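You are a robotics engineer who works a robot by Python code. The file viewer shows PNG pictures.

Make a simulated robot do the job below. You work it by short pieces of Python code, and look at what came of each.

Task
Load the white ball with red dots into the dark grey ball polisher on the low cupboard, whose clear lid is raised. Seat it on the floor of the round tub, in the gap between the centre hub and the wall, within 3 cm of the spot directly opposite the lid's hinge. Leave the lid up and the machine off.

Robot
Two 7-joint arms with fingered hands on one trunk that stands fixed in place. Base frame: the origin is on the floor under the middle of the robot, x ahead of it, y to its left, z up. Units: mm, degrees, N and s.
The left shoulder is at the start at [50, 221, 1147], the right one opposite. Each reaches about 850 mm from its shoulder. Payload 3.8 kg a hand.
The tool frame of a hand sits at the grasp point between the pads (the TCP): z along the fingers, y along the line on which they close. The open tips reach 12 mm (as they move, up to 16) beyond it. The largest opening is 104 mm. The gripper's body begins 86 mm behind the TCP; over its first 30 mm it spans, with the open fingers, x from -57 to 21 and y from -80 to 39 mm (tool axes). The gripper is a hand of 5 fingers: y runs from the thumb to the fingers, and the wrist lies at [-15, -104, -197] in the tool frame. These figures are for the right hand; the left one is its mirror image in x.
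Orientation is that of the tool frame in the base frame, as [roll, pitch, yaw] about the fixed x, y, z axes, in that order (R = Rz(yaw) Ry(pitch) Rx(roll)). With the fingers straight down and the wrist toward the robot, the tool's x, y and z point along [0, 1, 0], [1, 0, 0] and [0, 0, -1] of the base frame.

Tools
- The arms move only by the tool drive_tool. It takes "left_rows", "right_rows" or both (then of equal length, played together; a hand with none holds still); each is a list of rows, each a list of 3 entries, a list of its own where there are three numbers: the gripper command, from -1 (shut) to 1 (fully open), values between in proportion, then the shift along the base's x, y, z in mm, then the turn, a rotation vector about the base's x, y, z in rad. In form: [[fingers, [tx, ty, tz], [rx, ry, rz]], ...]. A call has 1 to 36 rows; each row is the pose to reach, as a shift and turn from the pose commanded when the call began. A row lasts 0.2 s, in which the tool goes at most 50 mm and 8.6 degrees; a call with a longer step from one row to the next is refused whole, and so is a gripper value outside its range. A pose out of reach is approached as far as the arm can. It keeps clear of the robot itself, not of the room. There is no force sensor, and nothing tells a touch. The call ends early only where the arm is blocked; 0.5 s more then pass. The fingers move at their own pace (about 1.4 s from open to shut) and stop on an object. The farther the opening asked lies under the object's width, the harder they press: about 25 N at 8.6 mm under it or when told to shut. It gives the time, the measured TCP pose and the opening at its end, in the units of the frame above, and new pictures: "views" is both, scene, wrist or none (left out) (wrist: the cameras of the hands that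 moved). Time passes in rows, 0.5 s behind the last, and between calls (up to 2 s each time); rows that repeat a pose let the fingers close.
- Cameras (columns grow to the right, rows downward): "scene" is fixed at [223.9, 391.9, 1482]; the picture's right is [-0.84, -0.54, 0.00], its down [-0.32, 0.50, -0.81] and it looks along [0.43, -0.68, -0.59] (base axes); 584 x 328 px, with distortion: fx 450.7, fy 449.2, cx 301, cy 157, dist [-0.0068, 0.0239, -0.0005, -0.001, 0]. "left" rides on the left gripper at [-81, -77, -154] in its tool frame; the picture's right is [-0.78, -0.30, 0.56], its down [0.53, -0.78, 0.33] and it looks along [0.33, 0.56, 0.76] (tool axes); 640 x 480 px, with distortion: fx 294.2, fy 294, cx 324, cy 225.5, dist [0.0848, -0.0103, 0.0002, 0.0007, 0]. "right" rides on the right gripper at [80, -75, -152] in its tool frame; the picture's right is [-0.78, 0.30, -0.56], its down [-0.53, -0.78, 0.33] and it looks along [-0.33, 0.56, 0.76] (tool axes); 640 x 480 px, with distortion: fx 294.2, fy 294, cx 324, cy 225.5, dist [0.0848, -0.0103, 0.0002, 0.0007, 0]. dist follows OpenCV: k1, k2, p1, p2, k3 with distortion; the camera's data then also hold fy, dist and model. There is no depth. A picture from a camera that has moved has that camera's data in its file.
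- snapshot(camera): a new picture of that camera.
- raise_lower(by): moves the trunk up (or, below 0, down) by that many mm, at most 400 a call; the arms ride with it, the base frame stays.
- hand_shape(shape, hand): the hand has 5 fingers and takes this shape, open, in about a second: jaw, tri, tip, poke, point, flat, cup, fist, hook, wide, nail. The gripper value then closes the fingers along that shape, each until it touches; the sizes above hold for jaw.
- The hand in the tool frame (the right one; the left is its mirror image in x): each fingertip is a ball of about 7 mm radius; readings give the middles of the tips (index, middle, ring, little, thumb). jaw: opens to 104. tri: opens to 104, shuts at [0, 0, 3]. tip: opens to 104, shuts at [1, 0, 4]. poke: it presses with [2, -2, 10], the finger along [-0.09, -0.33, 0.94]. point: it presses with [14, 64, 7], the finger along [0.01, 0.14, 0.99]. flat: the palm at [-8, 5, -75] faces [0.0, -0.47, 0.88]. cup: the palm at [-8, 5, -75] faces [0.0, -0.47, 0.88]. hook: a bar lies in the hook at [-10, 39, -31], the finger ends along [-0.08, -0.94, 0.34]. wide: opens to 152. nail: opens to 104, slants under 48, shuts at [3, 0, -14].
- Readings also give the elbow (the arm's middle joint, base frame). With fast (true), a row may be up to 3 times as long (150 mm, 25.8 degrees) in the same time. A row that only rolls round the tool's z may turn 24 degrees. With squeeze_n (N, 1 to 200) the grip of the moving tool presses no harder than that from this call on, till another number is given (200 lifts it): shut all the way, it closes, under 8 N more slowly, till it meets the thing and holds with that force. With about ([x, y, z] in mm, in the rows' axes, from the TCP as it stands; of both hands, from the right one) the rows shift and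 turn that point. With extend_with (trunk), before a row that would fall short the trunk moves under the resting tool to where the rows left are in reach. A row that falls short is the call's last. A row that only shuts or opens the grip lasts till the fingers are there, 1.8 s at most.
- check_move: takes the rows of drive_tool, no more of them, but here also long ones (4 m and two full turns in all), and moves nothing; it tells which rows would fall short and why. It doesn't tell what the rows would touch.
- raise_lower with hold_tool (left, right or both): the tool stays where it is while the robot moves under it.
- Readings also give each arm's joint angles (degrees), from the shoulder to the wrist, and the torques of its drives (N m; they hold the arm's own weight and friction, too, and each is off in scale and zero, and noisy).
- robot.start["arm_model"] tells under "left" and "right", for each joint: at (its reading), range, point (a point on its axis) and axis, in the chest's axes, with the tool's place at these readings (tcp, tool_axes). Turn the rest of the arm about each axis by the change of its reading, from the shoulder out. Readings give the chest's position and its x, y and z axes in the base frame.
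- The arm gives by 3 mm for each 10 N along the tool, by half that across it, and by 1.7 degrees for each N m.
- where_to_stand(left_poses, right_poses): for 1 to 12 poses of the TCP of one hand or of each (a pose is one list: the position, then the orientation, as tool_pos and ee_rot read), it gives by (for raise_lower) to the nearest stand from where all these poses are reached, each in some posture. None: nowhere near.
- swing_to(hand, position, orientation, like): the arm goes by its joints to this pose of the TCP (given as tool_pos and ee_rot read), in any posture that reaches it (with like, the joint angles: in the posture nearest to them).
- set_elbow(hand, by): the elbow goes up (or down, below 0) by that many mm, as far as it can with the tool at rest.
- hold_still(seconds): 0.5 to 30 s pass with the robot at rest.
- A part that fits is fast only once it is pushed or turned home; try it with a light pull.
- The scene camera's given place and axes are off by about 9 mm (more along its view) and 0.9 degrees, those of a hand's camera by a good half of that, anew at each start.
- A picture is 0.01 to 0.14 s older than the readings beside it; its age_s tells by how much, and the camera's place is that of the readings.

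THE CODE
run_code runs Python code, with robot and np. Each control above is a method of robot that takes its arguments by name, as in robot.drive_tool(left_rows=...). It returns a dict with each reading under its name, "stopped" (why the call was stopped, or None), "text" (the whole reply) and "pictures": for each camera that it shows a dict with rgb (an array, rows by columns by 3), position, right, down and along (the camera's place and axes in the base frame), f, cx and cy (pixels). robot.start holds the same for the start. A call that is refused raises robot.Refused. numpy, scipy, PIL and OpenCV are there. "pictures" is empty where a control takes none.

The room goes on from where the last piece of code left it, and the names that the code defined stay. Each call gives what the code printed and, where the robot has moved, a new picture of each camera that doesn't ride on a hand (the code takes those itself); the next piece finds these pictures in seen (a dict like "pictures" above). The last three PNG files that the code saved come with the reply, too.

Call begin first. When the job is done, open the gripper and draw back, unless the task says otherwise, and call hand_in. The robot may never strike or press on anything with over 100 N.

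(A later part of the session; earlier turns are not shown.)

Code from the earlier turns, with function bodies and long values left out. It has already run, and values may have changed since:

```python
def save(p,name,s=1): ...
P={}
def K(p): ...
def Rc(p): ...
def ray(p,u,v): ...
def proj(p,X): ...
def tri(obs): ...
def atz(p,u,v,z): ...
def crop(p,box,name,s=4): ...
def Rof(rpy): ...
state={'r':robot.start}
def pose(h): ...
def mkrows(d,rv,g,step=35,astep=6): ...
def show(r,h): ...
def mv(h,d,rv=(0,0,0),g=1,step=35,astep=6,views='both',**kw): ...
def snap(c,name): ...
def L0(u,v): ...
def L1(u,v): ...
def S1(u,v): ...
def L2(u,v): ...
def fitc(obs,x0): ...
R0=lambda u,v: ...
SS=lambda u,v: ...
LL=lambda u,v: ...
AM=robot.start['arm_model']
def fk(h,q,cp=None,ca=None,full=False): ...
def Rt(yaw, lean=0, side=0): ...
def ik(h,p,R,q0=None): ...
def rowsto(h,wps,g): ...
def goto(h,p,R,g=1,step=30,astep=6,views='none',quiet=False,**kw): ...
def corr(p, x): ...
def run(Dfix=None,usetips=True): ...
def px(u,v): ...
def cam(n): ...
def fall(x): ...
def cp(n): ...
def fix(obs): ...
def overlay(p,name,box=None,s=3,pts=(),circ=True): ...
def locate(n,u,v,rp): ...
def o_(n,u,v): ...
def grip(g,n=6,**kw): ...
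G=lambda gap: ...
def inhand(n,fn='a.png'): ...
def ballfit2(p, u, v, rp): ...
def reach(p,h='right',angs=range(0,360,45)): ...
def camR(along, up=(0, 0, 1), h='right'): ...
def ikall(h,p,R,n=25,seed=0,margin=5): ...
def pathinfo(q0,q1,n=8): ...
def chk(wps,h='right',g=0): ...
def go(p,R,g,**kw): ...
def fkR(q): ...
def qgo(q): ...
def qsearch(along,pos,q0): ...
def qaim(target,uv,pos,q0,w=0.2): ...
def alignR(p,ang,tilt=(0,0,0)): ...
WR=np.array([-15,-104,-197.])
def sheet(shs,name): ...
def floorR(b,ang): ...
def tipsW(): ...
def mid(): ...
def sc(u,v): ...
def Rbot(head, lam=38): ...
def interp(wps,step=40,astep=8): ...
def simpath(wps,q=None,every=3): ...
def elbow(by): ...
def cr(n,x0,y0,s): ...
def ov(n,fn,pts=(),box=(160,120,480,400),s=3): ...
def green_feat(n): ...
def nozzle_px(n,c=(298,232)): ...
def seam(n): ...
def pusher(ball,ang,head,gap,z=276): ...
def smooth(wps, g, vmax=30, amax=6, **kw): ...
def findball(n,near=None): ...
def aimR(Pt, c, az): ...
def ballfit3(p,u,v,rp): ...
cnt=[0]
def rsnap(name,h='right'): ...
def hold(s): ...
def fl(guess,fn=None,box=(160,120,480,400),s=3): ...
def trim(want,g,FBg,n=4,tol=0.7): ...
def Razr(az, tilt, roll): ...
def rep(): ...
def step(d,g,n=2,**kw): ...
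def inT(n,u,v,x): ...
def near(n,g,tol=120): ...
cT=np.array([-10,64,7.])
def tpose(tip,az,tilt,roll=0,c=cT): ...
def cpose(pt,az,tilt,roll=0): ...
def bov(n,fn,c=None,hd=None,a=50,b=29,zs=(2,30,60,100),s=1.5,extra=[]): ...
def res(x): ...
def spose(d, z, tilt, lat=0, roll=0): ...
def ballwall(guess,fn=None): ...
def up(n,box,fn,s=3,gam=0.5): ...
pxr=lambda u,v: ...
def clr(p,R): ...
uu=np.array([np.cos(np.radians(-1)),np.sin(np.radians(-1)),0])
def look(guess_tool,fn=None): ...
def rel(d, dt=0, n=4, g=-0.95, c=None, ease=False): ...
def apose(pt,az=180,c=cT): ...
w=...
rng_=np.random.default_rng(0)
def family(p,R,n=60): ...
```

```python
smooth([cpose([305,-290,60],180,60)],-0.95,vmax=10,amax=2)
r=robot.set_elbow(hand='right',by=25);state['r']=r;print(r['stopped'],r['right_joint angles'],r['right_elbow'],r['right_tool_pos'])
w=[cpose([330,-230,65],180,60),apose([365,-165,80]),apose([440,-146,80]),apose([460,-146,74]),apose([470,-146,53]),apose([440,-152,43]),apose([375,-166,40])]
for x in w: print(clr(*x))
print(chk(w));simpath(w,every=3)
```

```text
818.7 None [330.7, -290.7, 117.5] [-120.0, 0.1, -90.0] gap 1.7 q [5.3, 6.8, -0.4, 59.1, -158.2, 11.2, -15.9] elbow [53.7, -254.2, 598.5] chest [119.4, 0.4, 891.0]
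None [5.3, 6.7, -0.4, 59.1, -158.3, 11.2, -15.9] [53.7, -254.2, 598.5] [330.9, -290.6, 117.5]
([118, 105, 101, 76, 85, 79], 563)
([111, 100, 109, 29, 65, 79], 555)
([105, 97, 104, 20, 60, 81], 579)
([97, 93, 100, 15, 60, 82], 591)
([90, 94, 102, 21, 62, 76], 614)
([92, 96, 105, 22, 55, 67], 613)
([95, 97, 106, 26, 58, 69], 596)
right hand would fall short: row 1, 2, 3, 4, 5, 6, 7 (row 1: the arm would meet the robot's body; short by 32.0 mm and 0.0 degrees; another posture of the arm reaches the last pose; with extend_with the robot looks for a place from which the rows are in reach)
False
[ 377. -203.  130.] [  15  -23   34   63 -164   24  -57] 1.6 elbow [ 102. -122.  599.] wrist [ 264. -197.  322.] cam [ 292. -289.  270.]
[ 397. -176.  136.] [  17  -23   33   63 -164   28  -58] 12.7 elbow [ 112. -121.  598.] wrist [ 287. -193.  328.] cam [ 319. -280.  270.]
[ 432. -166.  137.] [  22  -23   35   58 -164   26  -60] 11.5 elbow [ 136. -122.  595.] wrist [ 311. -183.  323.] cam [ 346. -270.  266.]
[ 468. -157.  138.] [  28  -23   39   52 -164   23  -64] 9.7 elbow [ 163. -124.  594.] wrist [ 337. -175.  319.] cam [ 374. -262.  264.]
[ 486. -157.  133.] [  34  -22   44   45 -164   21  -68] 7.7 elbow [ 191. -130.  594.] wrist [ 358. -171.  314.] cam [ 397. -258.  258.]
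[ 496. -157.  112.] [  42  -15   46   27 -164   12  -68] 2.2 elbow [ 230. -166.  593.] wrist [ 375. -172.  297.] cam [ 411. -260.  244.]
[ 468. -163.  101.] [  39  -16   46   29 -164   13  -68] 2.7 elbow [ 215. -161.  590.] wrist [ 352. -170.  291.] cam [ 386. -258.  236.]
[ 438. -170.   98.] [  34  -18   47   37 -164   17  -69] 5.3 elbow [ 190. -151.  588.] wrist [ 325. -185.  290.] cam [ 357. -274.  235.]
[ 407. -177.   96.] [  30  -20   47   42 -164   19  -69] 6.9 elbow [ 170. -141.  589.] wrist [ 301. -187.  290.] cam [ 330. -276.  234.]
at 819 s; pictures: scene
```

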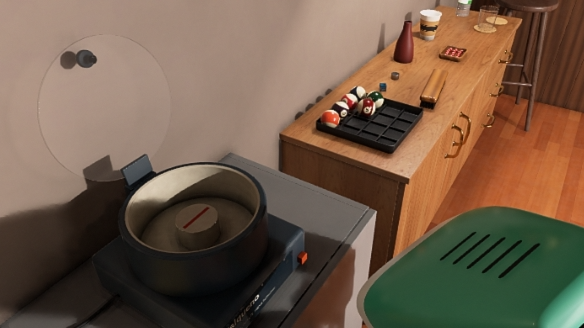

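```python
pf=cpose([250,-400,190],180,62)
print(chk([cpose([270,-340,110],180,60),pf]));qa=simpath([cpose([270,-340,110],180,60),pf],every=5)
family(*pf,60)
```

```text
True
[ 289. -360.  196.] [ -14   18    2   83 -149   16  -14] 0.0 elbow [ -21. -312.  653.] wrist [ 164. -344.  382.] cam [ 189. -439.  335.]
[ 274. -400.  250.] [ -25   26    6   94 -141   16  -12] 0.0 elbow [ -46. -351.  700.] wrist [ 146. -385.  434.] cam [ 170. -480.  386.]
     [  58   68 -125   94  -49  -41  -35] [ 199. -482.  746.] 22
     [ 36  71 -97  94 -50 -35 -43] [ 161. -487.  748.] 50
     [ 27  71 -86  94 129  33 134] [ 148. -487.  748.] 35
     [ 27  71 -86  94 -51 -33 -46] [ 148. -487.  748.] 50
     [  5  68 -59  94 -50 -28 -55] [ 110. -482.  745.] 50
     [  4  68 -57  94 130  27 125] [ 108. -482.  746.] 34
     [  2  68 -55  94 -50 -27 -56] [ 105. -482.  747.] 50
     [-17  58 -28  94 137  18 103] [  48. -461.  740.] 27
     [-16  58 -28  94 -43 -19 -76] [  50. -461.  738.] 50
     [-17  58 -27  94 137  18 103] [  48. -461.  740.] 27
     [-20  53 -20  94 -36 -15 -89] [  29. -448.  733.] 46
     [-21  52 -19  94 146  15  88] [  24. -445.  733.] 18
     [-21  52 -18  94 -33 -15 -94] [  24. -445.  733.] 45
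     [-23  46 -12  94 161  12  66] [   4. -426.  725.] 3
     [ -24   44  -10   94  -12  -12 -123] [  -4. -420.  724.] 42
     [ -25   36   -2   94 -163   12   18] [ -26. -391.  713.] 1
     [ -25   25    7   94 -139   17  -16] [ -47. -347.  699.] 25
     [ -20    8   20   94 -129   28  -44] [ -52. -271.  667.] 31
     [-14  -5  32  94  50 -38 121] [ -34. -211.  646.] 18
     [   2  -21   55   94 -138   53  -79] [  33. -139.  616.] 2
     [  4 -23  58  94  41 -55  99] [  42. -130.  615.] 0
     [ 74  -6 147  94  -5 -76  34] [ 336. -206.  641.] 0
at 819 s; pictures: scene
```

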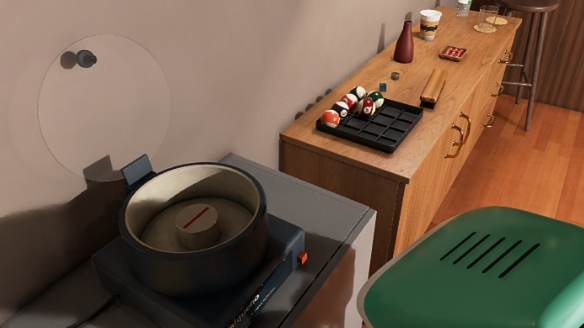

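```python
qb,e=ik('right',pf[0],pf[1],[5,68,-59,94,-50,-28,-55]);print(qb,e);pathinfo(qa,qb,6)
smooth([cpose([270,-340,110],180,60),pf],-0.95,vmax=20)
r=robot.swing_to(hand='right',position=list(map(float,pf[0])),orientation=list(map(float,pf[1].as_euler('xyz',degrees=True))),like=list(map(float,qb)));state['r']=r
print(r['stopped'],r['right_joint angles'],r['right_elbow'],r['right_tool_pos'],r['chest position'])
w=[cpose([290,-320,90],180,60),cpose([330,-230,75],180,60),apose([365,-165,80]),apose([440,-146,80]),apose([460,-146,74]),apose([470,-146,53]),apose([440,-152,43]),apose([375,-166,40])]
print(chk(w));simpath(w,every=3)
```

```text
[  5.  68. -59.  94. -50. -28. -55.] 0.0
   tcp [ 270. -401.  249.] wrist [ 146. -385.  434.] elbow [ -46. -351.  700.] cam [ 170. -480.  386.]
   tcp [ 319. -338.  257.] wrist [ 173. -358.  425.] elbow [ -19. -378.  692.] cam [ 211. -443.  368.]
   tcp [ 341. -297.  265.] wrist [ 186. -338.  420.] elbow [   9. -402.  691.] cam [ 231. -416.  358.]
   tcp [ 345. -281.  267.] wrist [ 187. -330.  418.] elbow [  37. -425.  696.] cam [ 234. -405.  354.]
   tcp [ 333. -293.  261.] wrist [ 180. -334.  419.] elbow [  64. -446.  706.] cam [ 222. -412.  355.]
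   tcp [ 308. -332.  252.] wrist [ 166. -352.  423.] elbow [  88. -465.  723.] cam [ 201. -437.  364.]
   tcp [ 272. -398.  248.] wrist [ 147. -382.  433.] elbow [ 110. -482.  745.] cam [ 173. -478.  386.]
822.2 None [274.2, -400.1, 251.1] [-118.4, 0.0, -89.8] gap 1.7 q [-24.6, 23.6, 8.3, 95.0, -138.7, 18.6, -18.0] elbow [-51.4, -339.9, 694.8] chest [119.6, 0.4, 890.3]
None [3.3, 68.3, -56.6, 94.5, -49.8, -27.2, -56.1] [108.3, -484.2, 746.0] [274.4, -399.1, 248.9] [119.4, 0.4, 890.9]
True
[ 329. -290.  144.] [ 23  41 -67  70 -35 -26 -76] 0.0 elbow [ 133. -392.  633.] wrist [ 210. -277.  334.] cam [ 235. -371.  286.]
[ 377. -203.  135.] [ 34  32 -75  66 -17 -30 -91] 0.0 elbow [ 176. -351.  609.] wrist [ 266. -201.  330.] cam [ 294. -293.  279.]
[ 468. -157.  138.] [  46   23  -79   54   -5  -24 -100] 0.0 elbow [ 233. -308.  602.] wrist [ 356. -169.  330.] cam [ 390. -257.  275.]
[ 468. -163.  101.] [ 46  11 -77  31  -9 -13 -98] 0.0 elbow [ 237. -248.  591.] wrist [ 351. -167.  293.] cam [ 384. -256.  237.]
[ 407. -177.   96.] [ 41  19 -78  44  -6 -19 -99] 0.0 elbow [ 210. -288.  591.] wrist [ 307. -181.  295.] cam [ 334. -270.  238.]
at 825 s; pictures: scene
```

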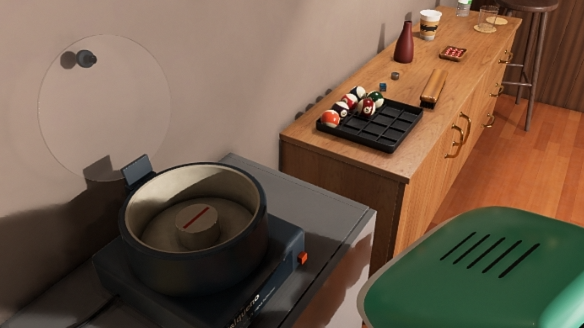

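```python
rsnap('rk21');bov('rk21','a.png',np.array([431,-311,0]),-1,53,30,zs=(8,80),extra=[[368,-312,260]])
smooth(w[:2],-0.95,vmax=18);hold(0.5);rsnap('rk22');bov('rk22','b.png',np.array([431,-311,0]),-1,53,30,zs=(8,80),extra=[[368,-312,260],[432.7,-161.3,28.6]])
```

```text
829.1 None [355.9, -230.5, 135.0] [-119.7, -0.1, -89.7] gap 1.7 q [26.9, 32.3, -67.7, 66.0, -28.8, -30.0, -84.0] elbow [148.3, -353.0, 609.1] chest [119.4, 0.4, 890.9]
at 830 s; pictures: scene, a.png, b.png
```

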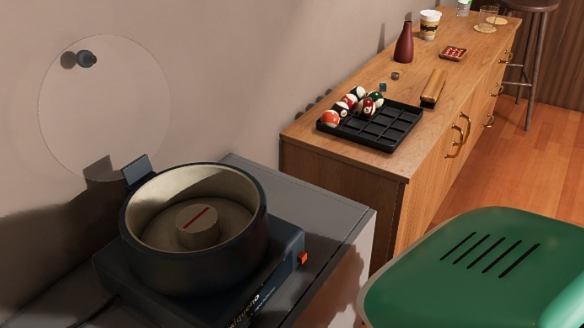

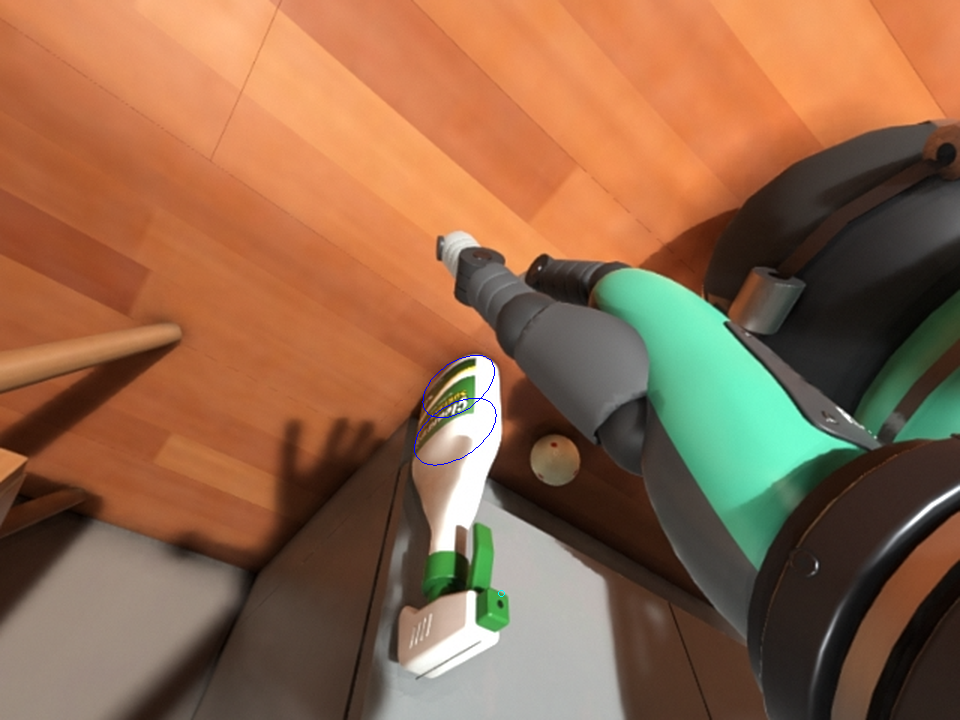

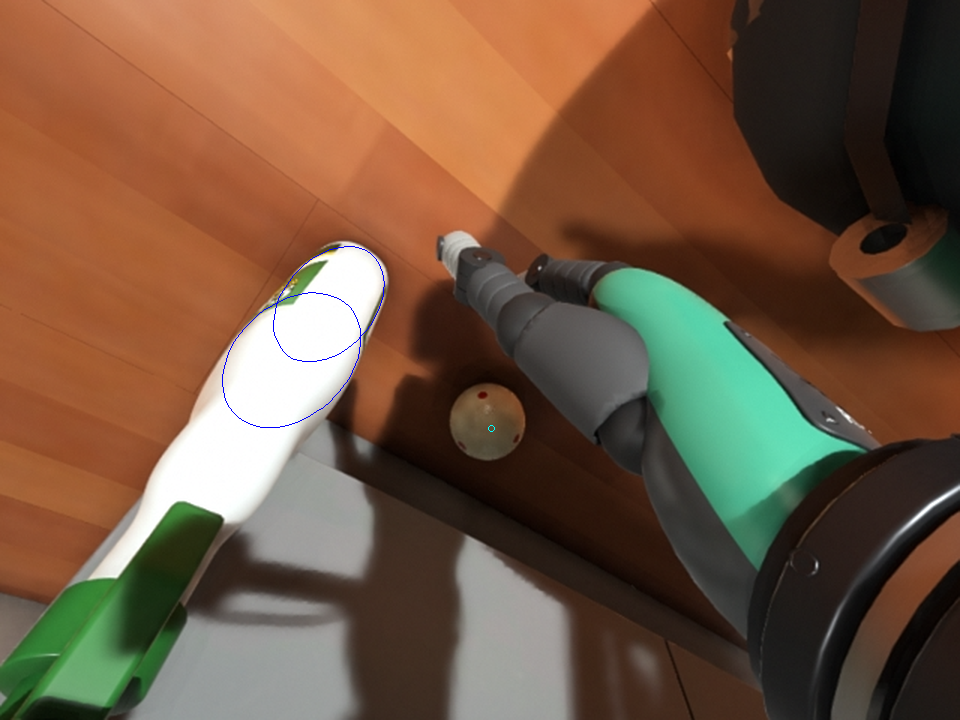

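```python
print(atz(*o_('rk22',487,421),28.6))
smooth([cpose([330,-190,78],180,60),apose([365,-155,82]),apose([405,-148,82])],-0.95,vmax=10);hold(0.5)
rsnap('rk23');bov('rk23','a.png',np.array([431,-311,0]),-1,53,30,zs=(8,80),extra=[[430,-166,28.6]]);print(tipsW().round(1))
X=fl([430,-166,28.6])
```

```text
[ 428.62484554 -168.25195923   28.6       ]
right hand would fall short: row 1 (row 1: the arm would meet the robot's body; short by 15.0 mm and 0.0 degrees; another posture of the arm reaches the last pose; with extend_with the robot looks for a place from which the rows are in reach)
Traceback (most recent call last):
  File "code147", line 2, in <module>
    smooth([cpose([330,-190,78],180,60),apose([365,-155,82]),apose([405,-148,82])],-0.95,vmax=10);hold(0.5)
    ~~~~~~^^^^^^^^^^^^^^^^^^^^^^^^^^^^^^^^^^^^^^^^^^^^^^^^^^^^^^^^^^^^^^^^^^^^^^^^^^^^^^^^^^^^^^^
  File "code73", line 5, in smooth
    if not chk(wps,g=g): raise RuntimeError('not in reach')
                         ^^^^^^^^^^^^^^^^^^^^^^^^^^^^^^^^^^
RuntimeError: not in reach
at 830 s; pictures: scene
```

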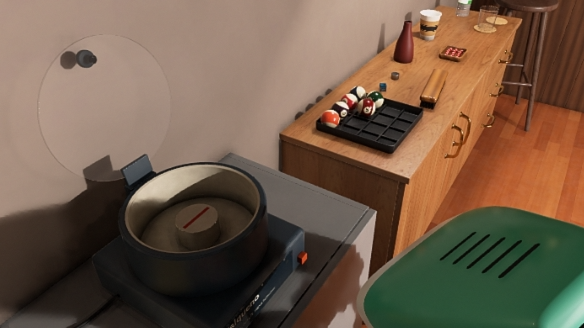

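```python
smooth([apose([365,-165,80]),apose([405,-152,82])],-0.95,vmax=10);hold(0.5)
rsnap('rk23');bov('rk23','a.png',np.array([431,-311,0]),-1,53,30,zs=(8,80),extra=[[430,-166,28.6]]);print(tipsW().round(1))
X=fl([430,-166,28.6])
```

```text
832.8 None [434.0, -163.2, 138.2] [-122.8, 3.8, -84.0] gap 1.7 q [41.6, 26.4, -76.8, 60.5, -3.9, -27.4, -103.0] elbow [208.6, -326.4, 601.7] chest [119.4, 0.5, 890.9]
[[ 403.6 -177.9   89.5]
 [ 403.9 -153.7   80.7]
 [ 400.1 -130.4   92.3]
 [ 391.8 -111.   115.8]
 [ 389.  -221.5  118.9]]
rf43 by size [ 426.6 -169.6   34. ] tool [12.  91.8 49.3] | on floor [ 428.2 -167.5   28.6] tool [10.5 95.5 53.8] inl 67 92 px [313.  197.2]
at 833 s; pictures: scene, a.png
```

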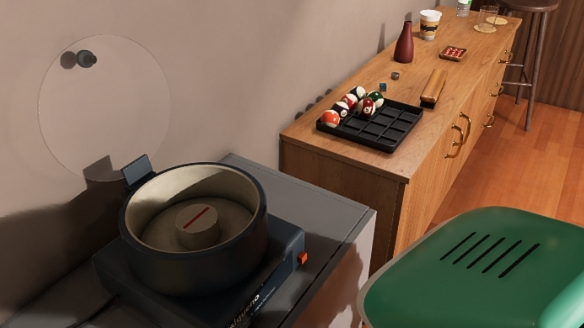

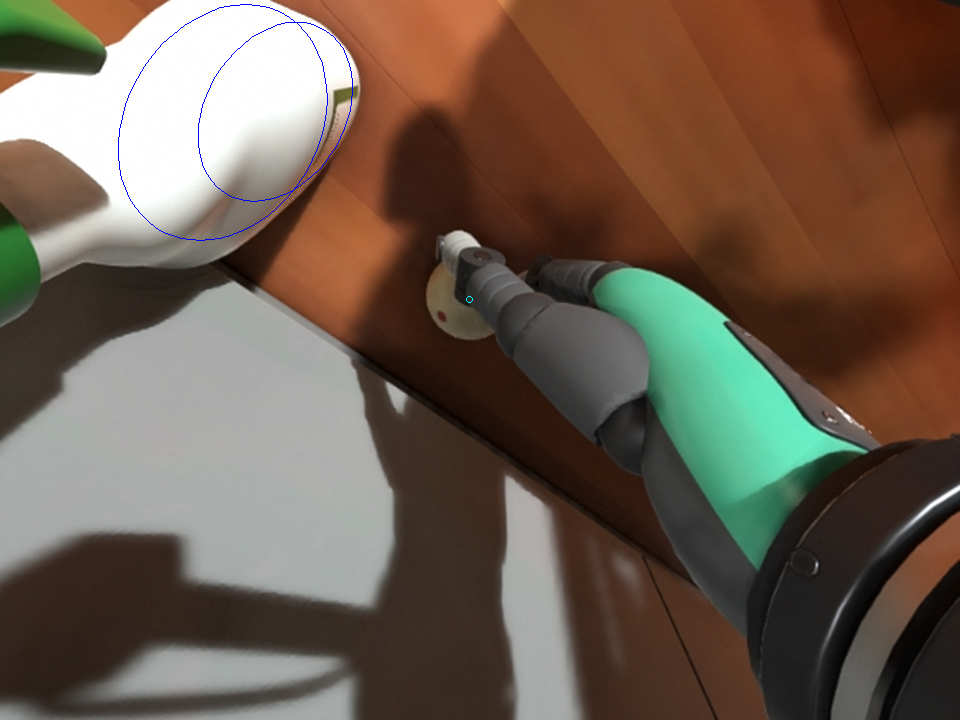

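```python
smooth([apose([440,-149,80]),apose([458,-149,72]),apose([466,-149,52])],-0.95,vmax=6);hold(0.3);print(tipsW().round(1))
X=fl([428,-167,28.6]);save(P[f'rf{cnt[0]}'],'a.png',1.5)
smooth([apose([448,-151,44]),apose([410,-159,38])],-0.95,vmax=3);hold(1.5);print(tipsW().round(1))
rsnap('rk24');save(P['rk24'],'b.png',1.5)
```

```text
836.7 None [493.6, -160.2, 110.8] [-119.2, 4.1, -83.2] gap 1.7 q [47.6, 11.0, -74.7, 30.5, -8.2, -12.0, -101.8] elbow [247.1, -247.6, 593.3] chest [119.5, 0.5, 890.9]
Traceback (most recent call last):
  File "code149", line 1, in <module>
    smooth([apose([440,-149,80]),apose([458,-149,72]),apose([466,-149,52])],-0.95,vmax=6);hold(0.3);print(tipsW().round(1))
                                                                                          ~~~~^^^^^
  File "code82", line 11, in hold
    r=robot.hold_still(seconds=s);state['r']=r;return r
Refused: 0.3 is not a number from 0.5 to 30
at 837 s; pictures: scene
```

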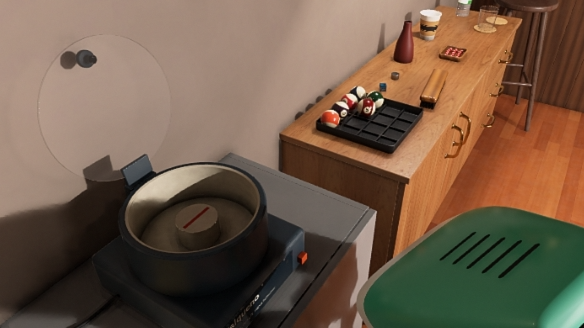

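```python
print(tipsW().round(1))
X=fl([428,-167,28.6]);save(P[f'rf{cnt[0]}'],'a.png',1.5)
smooth([apose([448,-151,44]),apose([410,-159,38])],-0.95,vmax=3);hold(1.5);print(tipsW().round(1))
rsnap('rk24');save(P['rk24'],'b.png',1.5)
```

```text
[[ 466.8 -174.4   60.3]
 [ 467.4 -150.1   51.8]
 [ 462.7 -126.9   63.4]
 [ 452.8 -107.9   86.6]
 [ 450.9 -218.5   88.2]]
rf44 by size [ 426.  -171.2   36. ] tool [  7.7  98.7 -22.8] | on floor [ 426.8 -168.    28.6] tool [  5.1 104.8 -18.1] inl 82 101 px [368.1 157.7]
841.6 None [439.4, -167.9, 96.5] [-123.2, 3.4, -84.4] gap 1.7 q [43.1, 14.3, -75.1, 36.5, -8.1, -16.2, -100.9] elbow [223.8, -263.0, 587.8] chest [119.4, 0.5, 890.9]
[[ 409.1 -182.4   47.8]
 [ 409.5 -158.3   38.8]
 [ 406.  -134.8   50.2]
 [ 398.  -115.2   73.6]
 [ 394.4 -225.7   77.6]]
at 843 s; pictures: scene, a.png, b.png
```

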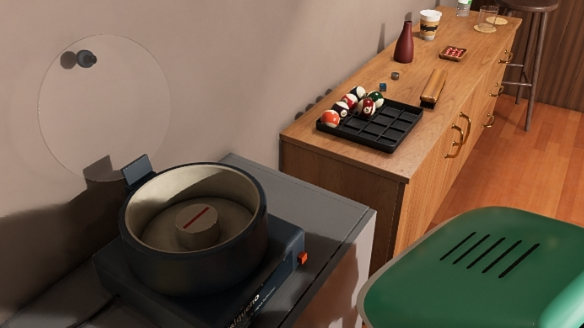

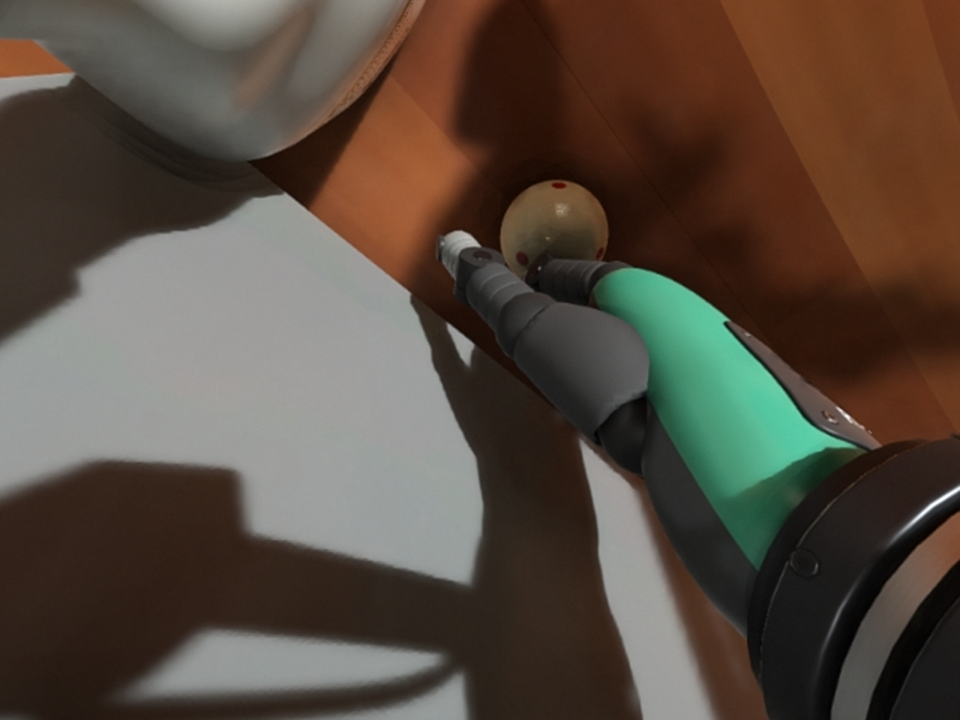

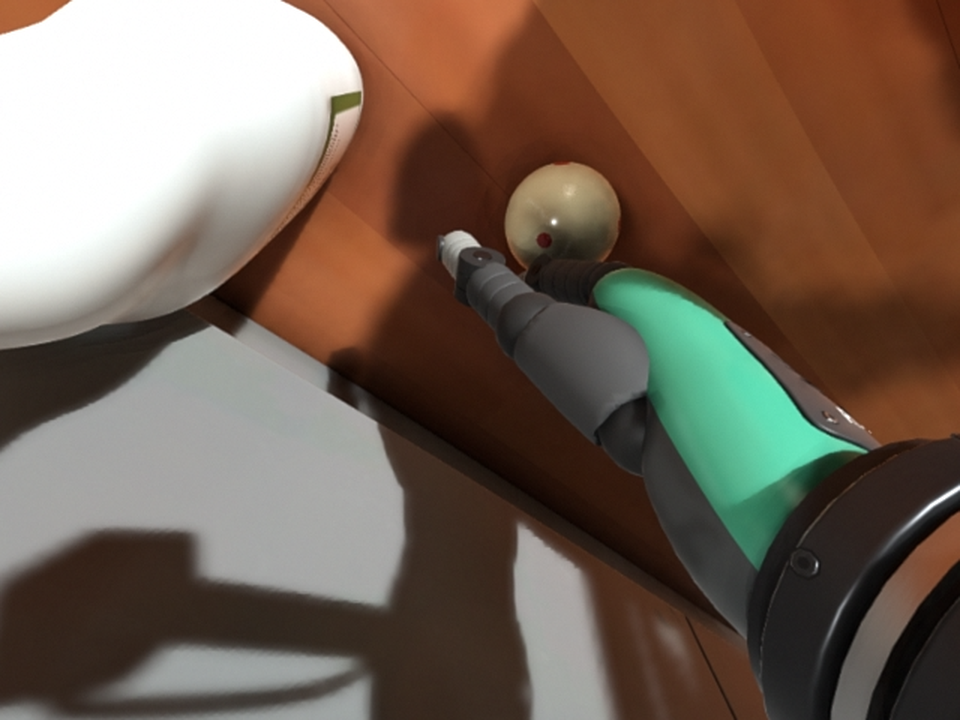

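```python
X=fl([376,-177,28.6])
w=[apose([395,-164,37],186),apose([372,-175,36],192)]
for x in w: print(clr(*x))
smooth(w,-0.95,vmax=3,amax=1);hold(1.5);print(tipsW().round(1))
X=fl([338,-197,28.6]);save(P[f'rf{cnt[0]}'],'a.png',1.5)
```

```text
rf45 by size [ 361.  -186.4   33.3] tool [ 12.3  95.5 -34.7] | on floor [ 361.1 -184.5   28.6] tool [ 10.7  99.4 -31.9] inl 98 108 px [373.5 148.7]
([90, 94, 104, 17, 50, 62], 604)
([90, 91, 100, 17, 49, 62], 598)
846.7 None [406.2, -179.8, 90.9] [-125.4, 0.9, -77.4] gap 1.7 q [41.7, 19.2, -79.9, 42.5, -6.9, -18.0, -105.0] elbow [212.4, -290.4, 590.4] chest [119.4, 0.5, 890.9]
[[ 376.5 -200.4   44.3]
 [ 373.7 -176.9   34.2]
 [ 367.6 -153.6   44.6]
 [ 357.9 -133.9   67.3]
 [ 368.1 -243.6   76.6]]
rf46 by size [ 333.7 -206.7   31.8] tool [ 10.7  91.8 -29.2] | on floor [ 333.5 -205.6   28.6] tool [  9.6  94.3 -27.2] inl 86 93 px [369.  156.9]
at 848 s; pictures: scene, a.png
```

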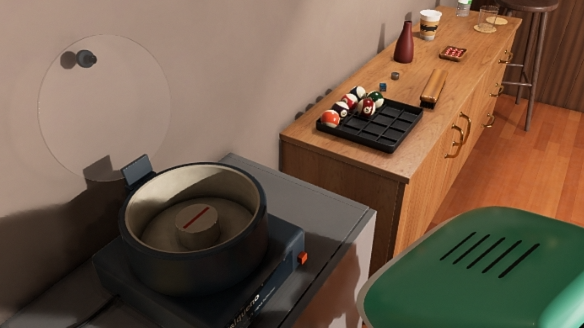

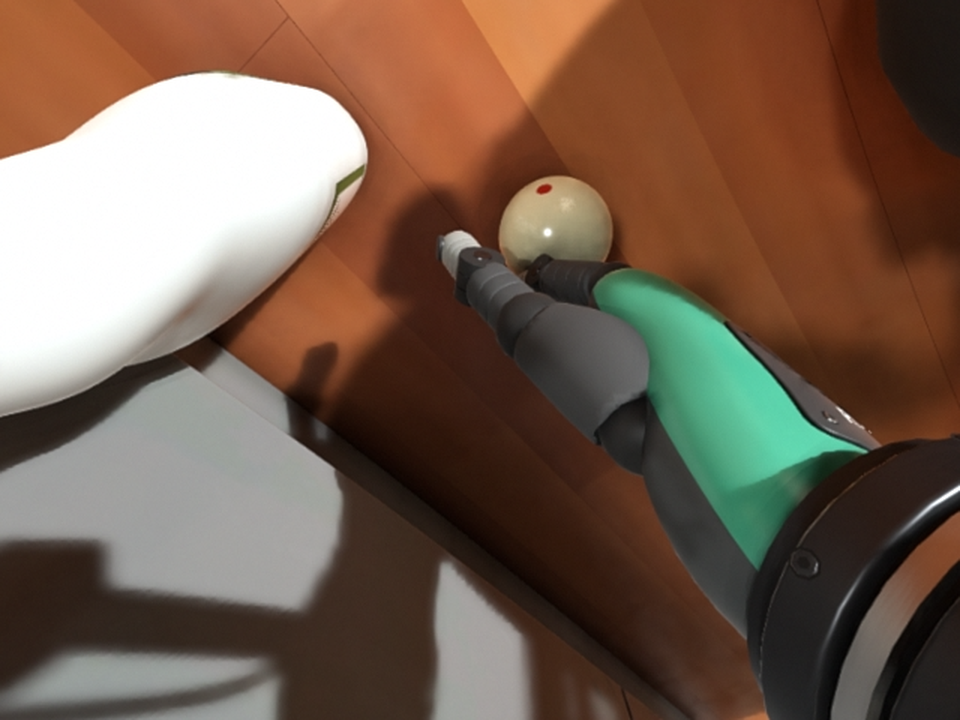

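```python
tp,tR=pose('right')
smooth([(tp+[14,12,12],tR),(tp+[20,25,60],tR),(tp+[10,20,260],tR)],-0.95,vmax=16)
gp=np.array([423,-313,257.]);z=Rbot(0).apply([0,0,1])
w=[([370,-230,370],Rbot(-30)),(gp-z*90,Rbot(0)),(gp,Rbot(0)),(gp+[-10,0,90],Rbot(0)),([400,-270,350],Rbot(-45)),([410,-195,350],Rbot(-90)),([428,-195,256],Rbot(-90))]
print(chk(w));simpath(w,every=2)
```

```text
852.7 None [414.8, -158.0, 351.2] [-125.4, 0.9, -77.4] gap 1.7 q [48.4, 56.4, -79.9, 120.2, 10.7, -60.0, -112.1] elbow [210.5, -448.8, 696.7] chest [119.4, 0.4, 890.9]
True
[ 369. -251.  359.] [-25  39  -3 120  44  -8 -77] 0.0 elbow [ -18. -403.  718.] wrist [ 230. -304.  526.] cam [ 200. -257.  432.]
[ 368. -292.  338.] [-11  73 -26 108  40  14 -56] 0.0 elbow [ 108. -496.  780.] wrist [ 248. -385.  503.] cam [ 206. -350.  409.]
[ 386. -313.  304.] [ 13  72 -48  95  13  21 -31] 0.0 elbow [ 139. -492.  759.] wrist [ 277. -417.  470.] cam [ 230. -388.  375.]
[ 423. -313.  257.] [ 28  62 -59  79   2  25 -21] 0.0 elbow [ 161. -467.  711.] wrist [ 310. -420.  421.] cam [ 262. -392.  327.]
[ 416. -313.  317.] [ 21  73 -53  95   9  20 -24] 0.0 elbow [ 153. -493.  761.] wrist [ 305. -417.  480.] cam [ 258. -388.  385.]
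[ 411. -306.  348.] [ -1  75 -30 106  26  12 -38] 0.0 elbow [ 128. -499.  781.] wrist [ 292. -397.  514.] cam [ 250. -363.  419.]
[ 406. -292.  348.] [-17  53  -8 112  23  -2 -44] 0.0 elbow [  41. -451.  729.] wrist [ 267. -349.  513.] cam [ 236. -305.  418.]
[ 402. -277.  350.] [-19  28  -1 117  13 -13 -46] 0.0 elbow [ -24. -357.  682.] wrist [ 254. -295.  516.] cam [ 236. -243.  422.]
[ 402. -258.  350.] [-18   2   1 118  -2 -19 -47] 0.0 elbow [ -46. -231.  656.] wrist [ 250. -232.  512.] cam [ 244. -177.  418.]
[ 405. -232.  350.] [-15 -23   3 117 -22 -17 -43] 0.0 elbow [ -19. -108.  662.] wrist [ 270. -171.  517.] cam [ 282. -116.  423.]
[ 408. -208.  350.] [-12 -23  -6 112 -68 -30   8] 0.0 elbow [  -7. -104.  654.] wrist [ 292. -111.  515.] cam [315. -59. 422.]
[ 416. -195.  319.] [ -5 -22  -7 101 -79 -39  25] 0.0 elbow [  20. -108.  635.] wrist [311. -84. 482.] cam [339. -36. 388.]
[ 428. -195.  256.] [  4 -18  -5  84 -85 -39  39] 0.0 elbow [  55. -128.  610.] wrist [319. -82. 419.] cam [347. -34. 324.]
at 853 s; pictures: scene
```

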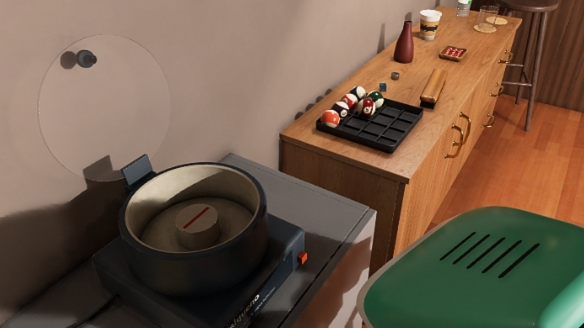

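```python
smooth([w[0]],-0.95,vmax=20,amax=4)
r=robot.hand_shape(shape='tri',hand='right');state['r']=r;grip(G(66),5)
smooth([([360,-265,335],Rbot(0))],G(66),vmax=20,amax=4);hold(0.5);rsnap('rk25');save(P['rk25'],'a.png',1.5)
smooth([(gp-z*70+[0,-10,0],Rbot(0))],G(66),vmax=15,amax=4);hold(0.5);rsnap('rk26');save(P['rk26'],'b.png',1.5)
```

```text
860.0 None [370.0, -231.9, 370.8] [-179.9, 37.9, 150.2] gap 1.7 q [-19.7, 52.7, -17.9, 124.2, -45.3, -21.0, 23.3] elbow [30.4, -445.6, 729.5] chest [118.4, -0.6, 887.8]
None [370.1, -231.9, 370.8] 66.2 [[8.8, 40.9, 3.5], [-9.0, 39.2, 4.1], [-24.7, -6.4, -54.8], [-35.8, -7.8, -60.8], [0.5, -40.3, 3.1]]
865.5 None [361.4, -263.8, 333.4] [179.8, 38.0, -179.8] gap 66.2 q [-18.6, 54.7, -8.2, 108.0, -54.4, 19.0, 20.2] elbow [41.4, -457.9, 733.8] chest [118.8, -0.1, 890.4]
867.8 None [379.5, -324.2, 311.1] [179.8, 38.0, 179.5] gap 66.2 q [-13.3, 51.7, -4.8, 95.8, -50.5, 30.3, 15.3] elbow [47.5, -448.1, 717.5] chest [118.9, -0.1, 890.4]
at 868 s; pictures: scene, a.png, b.png
```

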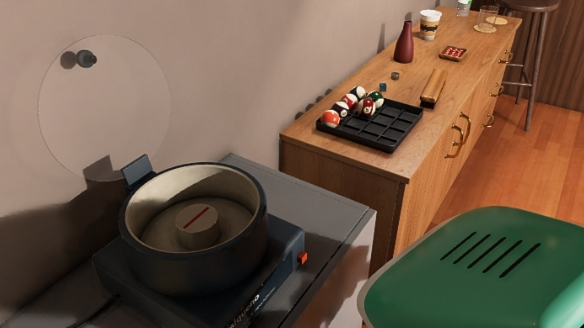

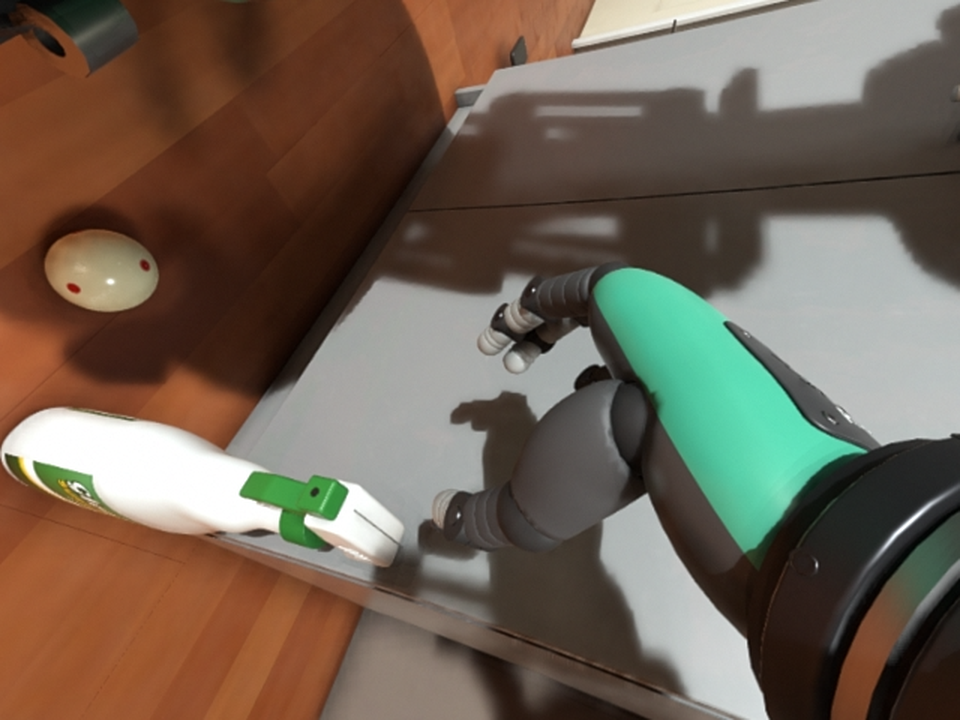

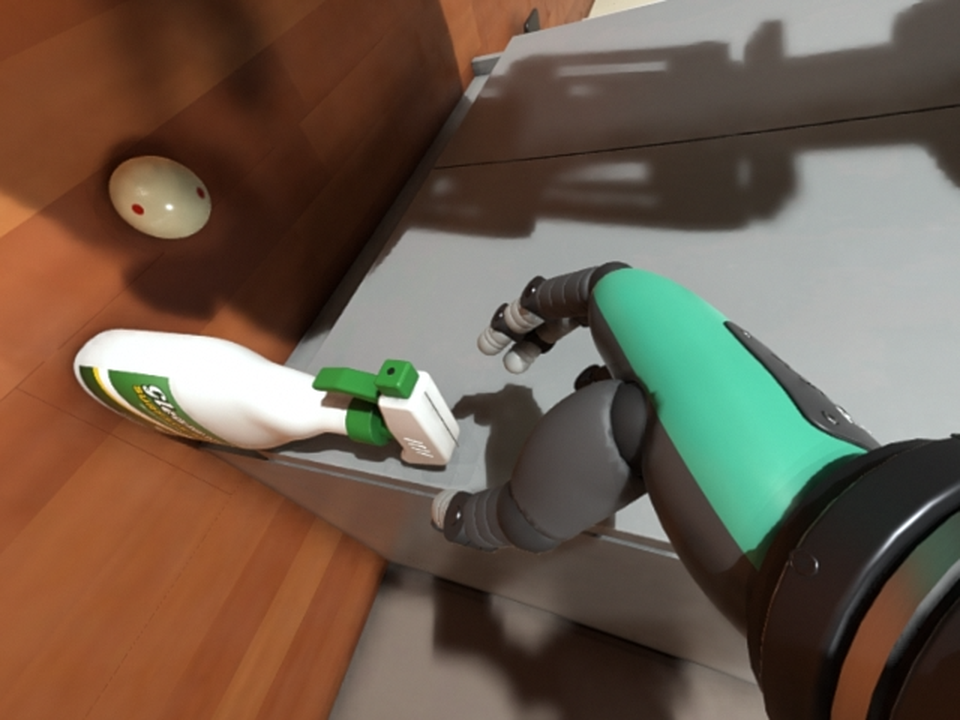

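```python
N=tri([o_('rk25',314,492),o_('rk26',391,370),o_('rk21',500,603)]);Bk=tri([o_('rk25',401,542),o_('rk26',457,447),o_('rk21',417,677)]);print(N,Bk)
d_=Bk[0]-N[0];hd=np.degrees(np.arctan2(d_[1],d_[0]));print(hd)
Rg=Rbot(hd);gp=N[0]+56*np.array([np.cos(np.radians(hd)),np.sin(np.radians(hd)),0]);gp[2]=257;z=Rg.apply([0,0,1]);print(gp)
if N[1][0]<3 and abs(hd)<15:
    smooth([(gp-z*45,Rg),(gp,Rg)],G(66),vmax=10);hold(0.5);rep();rsnap('rk27');save(P['rk27'],'a.png',1.5);print(nozzle_px('rk27',(300,234)))
```

```text
(array([ 364.49319987, -315.03785414,  265.88395614]), [1.6, 0.6, 1.6]) (array([ 448.0087155 , -312.57011989,  271.83790246]), [2.5, 2.0, 2.4])
1.6924954443604208
[ 420.46876915 -313.38387609  257.        ]
870.7 None [421.5, -313.2, 256.9] [179.9, 38.2, -178.3] gap 66.2 q [6.5, 44.9, -16.8, 78.9, -55.2, 35.4, 13.9] elbow [89.8, -422.0, 665.8] chest [118.9, -0.1, 890.4]
tcp [421.4, -313.2, 256.9] tipz [248.4 259.3 315.2 326.8 254.1] tips [[9, 40, 4], [-9, 39, 4], [-25, -6, -55], [-36, -8, -61], [0, -40, 3]] T [1.49, 8.41, 4.16, 3.71, 0.4, 0.36, 0.06] q4 78.9
[303.24 227.96]
at 871 s; pictures: scene, a.png
```

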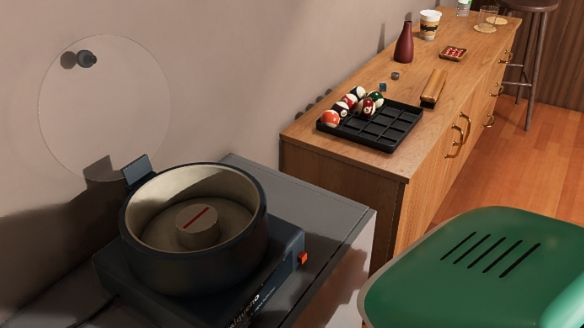

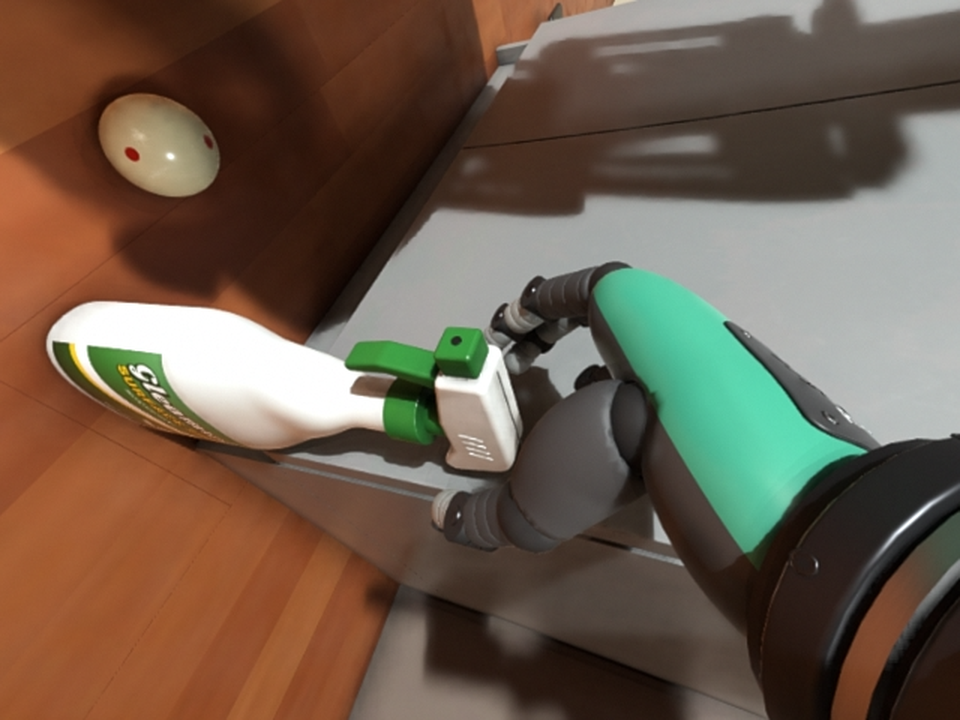

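```python
step([4,2,0],G(66),2);grip(G(40),5);rsnap('rk28');print(nozzle_px('rk28',(301,229)))
grip(-1,6,squeeze_n=200);rsnap('rk29');print(nozzle_px('rk29',(301,229)));rep()
step([-6,0,20],-1,5);hold(0.5);rsnap('rk30');print(nozzle_px('rk30',(301,229)));rep();save(P['rk30'],'a.png',1.5)
w=[([405,-310,345],Rbot(0)),([405,-270,345],Rbot(-45)),([410,-200,345],Rbot(-90)),([424,-200,275],Rbot(-90)),([424,-200,254],Rbot(-90))]
print(chk(w,g=-1))
```

```text
None [425.1, -311.2, 258.6] 40.4 [[8.1, 26.9, 3.9], [-9.1, 27.1, 3.7], [-24.7, -6.4, -54.8], [-35.2, -8.1, -62.3], [-0.1, -28.1, 3.3]]
[299.98 225.18]
None [425.1, -311.1, 258.3] 17.5 [[8.0, 15.1, 4.3], [-8.8, 14.8, 2.3], [-24.7, -5.5, -64.1], [-36.5, -5.5, -69.0], [-0.3, -18.0, 3.1]]
[298.38 229.93]
tcp [425.1, -311.1, 258.3] tipz [250.  261.9 323.9 335.1 256. ] tips [[8, 15, 4], [-9, 15, 2], [-25, -6, -64], [-36, -6, -69], [0, -18, 3]] T [2.3, 8.45, 4.83, 3.76, 0.48, 0.29, 0.04] q4 78.9
[298.25 228.61]
tcp [419.6, -310.1, 278.0] tipz [269.7 279.4 344.4 355.  274.9] tips [[8, 15, 4], [-8, 15, 4], [-25, -5, -65], [-36, -6, -69], [1, -18, 3]] T [3.42, 7.92, 6.43, 5.98, 0.93, 0.65, -0.06] q4 85.1
True
at 878 s; pictures: scene, a.png
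```

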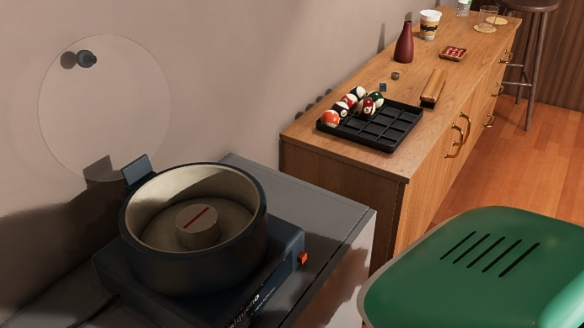

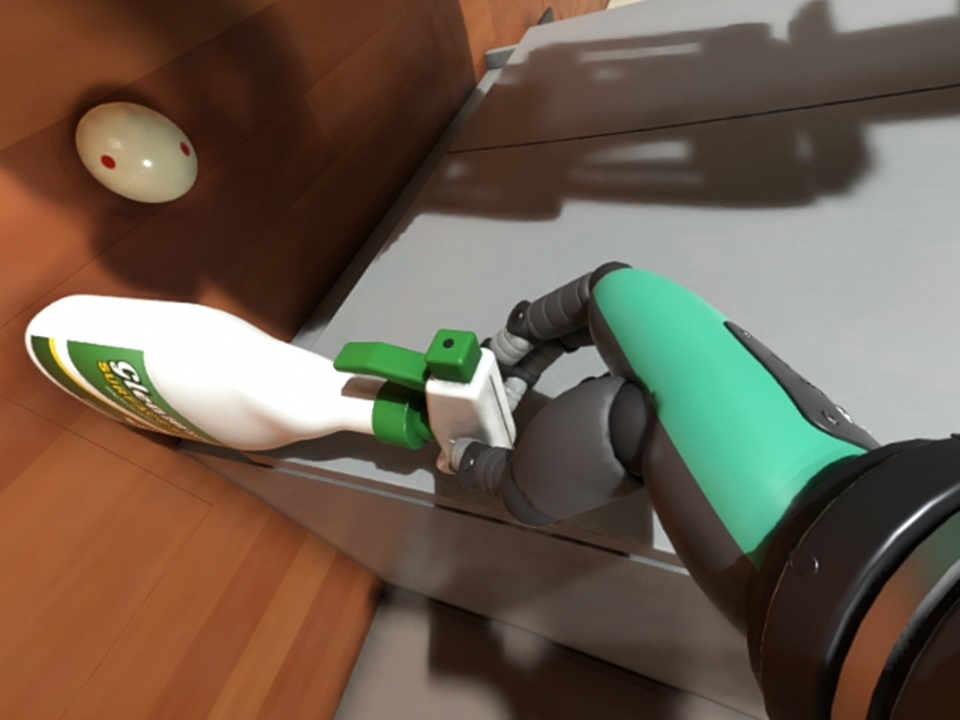

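```python
smooth([([405,-310,345],Rbot(0)),([405,-270,345],Rbot(-45)),([410,-211,345],Rbot(-90))],-1,vmax=14,amax=4)
hold(0.5);rsnap('rk31');print(nozzle_px('rk31',(298,229)));save(P['rk31'],'a.png',1.5)
smooth([([426,-211,274],Rbot(-90))],-1,vmax=10);hold(1.5);rep();rsnap('rk32');print(nozzle_px('rk32',(298,229)));save(P['rk32'],'b.png',1.5)
```

```text
884.4 None [408.8, -211.9, 344.9] [-179.5, 37.8, 90.4] gap 15.1 q [2.4, 13.1, -29.1, 109.5, -55.3, -68.5, 34.7] elbow [36.5, -274.4, 605.2] chest [118.8, -0.5, 889.9]
[295.98 230.08]
887.6 None [425.3, -211.3, 274.6] [179.8, 38.0, 90.1] gap 15.8 q [11.3, 12.4, -32.5, 91.2, -56.7, -64.1, 45.7] elbow [79.8, -268.1, 590.8] chest [119.1, -0.2, 890.3]
tcp [425.5, -211.2, 275.9] tipz [267.2 278.7 342.9 352.9 272.4] tips [[10, 15, 3], [-9, 14, 4], [-25, -4, -66], [-36, -6, -69], [2, -18, 3]] T [3.93, 0.11, 0.88, 8.77, -2.08, -0.35, -0.03] q4 91.2
[296.75 229.42]
at 889 s; pictures: scene, a.png, b.png
```

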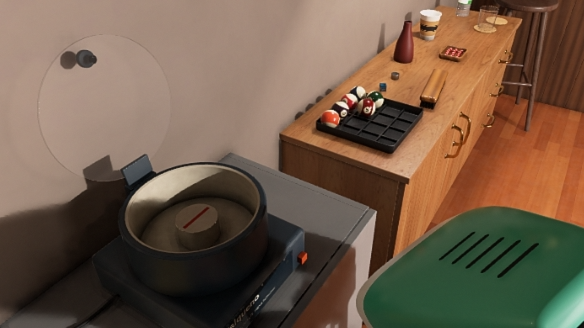

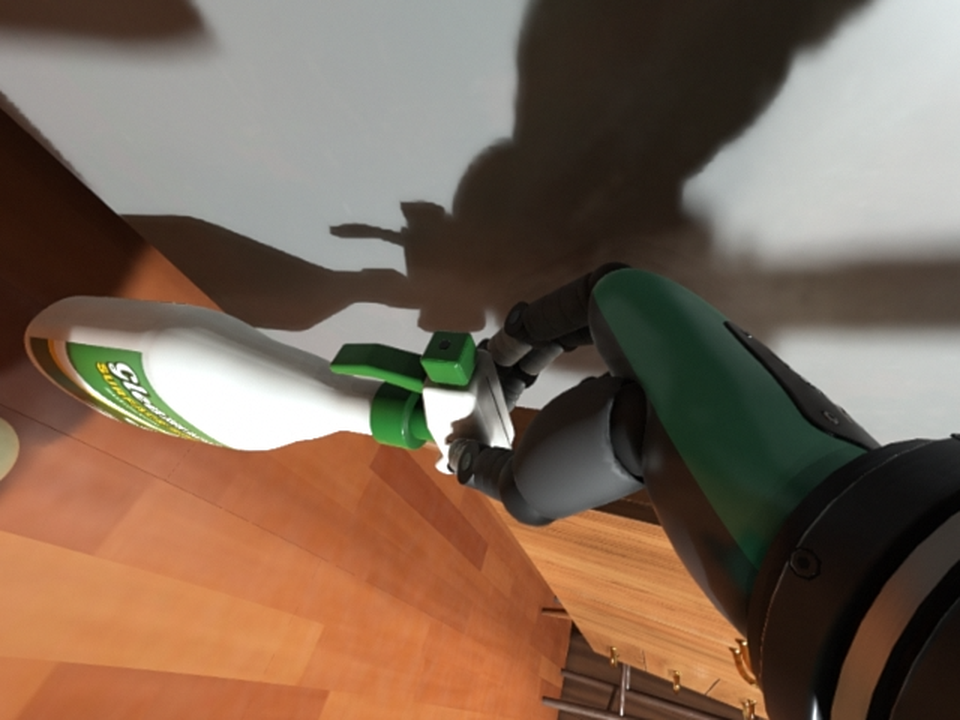

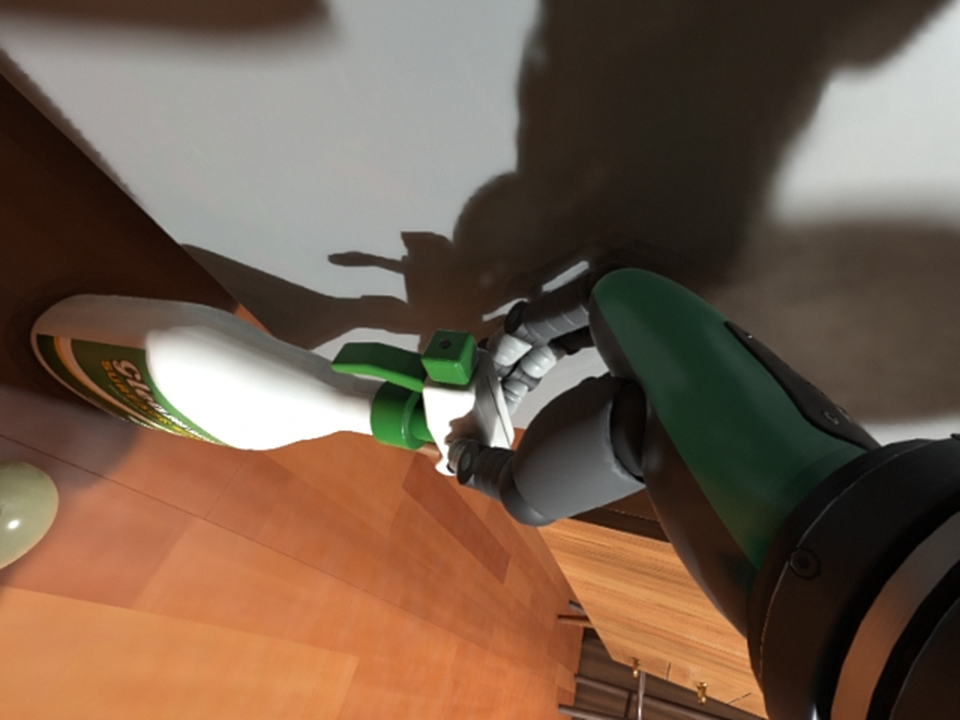

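```python
for i in range(8):
    r=step([0,0,-3],-1,n=2)
    print(r['right_tool_pos'],r['right_joint torques'],r['right_finger_gap'])
    if r['right_joint torques'][4]>-1.15 : break
r=hold(0.5);rep()
assert r['right_joint torques'][4]>-1.3
rows=[[G(g),[0,0,0],[0,0,0]] for g in (18,18,22,22,26,26,30,30,34,34,38,38,43,43)]
r=robot.drive_tool(right_rows=rows,views='none');state['r']=r;hold(1.5);rep()
rsnap('rk33');save(P['rk33'],'a.png',1.5);print(nozzle_px('rk33',(299,230)))
```

```text
[426.2, -210.6, 271.4] [3.7, 0.28, 0.9, 8.77, -2.05, -0.42, -0.06] 15.9
[426.2, -210.4, 269.2] [4.54, -0.6, 0.91, 8.59, -2.12, -0.33, -0.02] 15.9
[425.9, -210.8, 266.9] [4.48, -0.42, 0.79, 8.71, -2.07, -0.36, -0.05] 15.9
[425.7, -209.0, 263.9] [4.48, -0.54, 0.72, 8.41, -2.1, -0.41, -0.04] 15.9
[426.8, -210.7, 260.1] [4.58, -0.45, 1.0, 8.35, -2.08, -0.4, -0.01] 15.9
[426.6, -209.6, 258.6] [1.82, -0.24, 0.76, 6.28, -1.23, -0.51, -0.01] 16.1
[425.9, -209.7, 257.6] [0.19, 0.23, 0.8, 3.9, -0.33, -0.32, 0.06] 16.4
tcp [425.8, -209.5, 257.6] tipz [248.5 260.5 324.6 334.6 255.9] tips [[9, 14, 5], [-9, 14, 4], [-25, -4, -66], [-36, -6, -69], [0, -19, 2]] T [0.15, 0.62, 0.91, 4.18, -0.32, -0.37, 0.0] q4 86.0
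tcp [418.9, -213.9, 251.6] tipz [243.1 254.3 310.1 323.6 249.5] tips [[10, 28, 4], [-9, 29, 4], [-25, -7, -55], [-38, -8, -62], [0, -30, 3]] T [11.89, -1.93, 1.08, 11.01, -2.85, 2.18, 0.08] q4 85.2
[294.34 234.22]
at 900 s; pictures: scene, a.png
```

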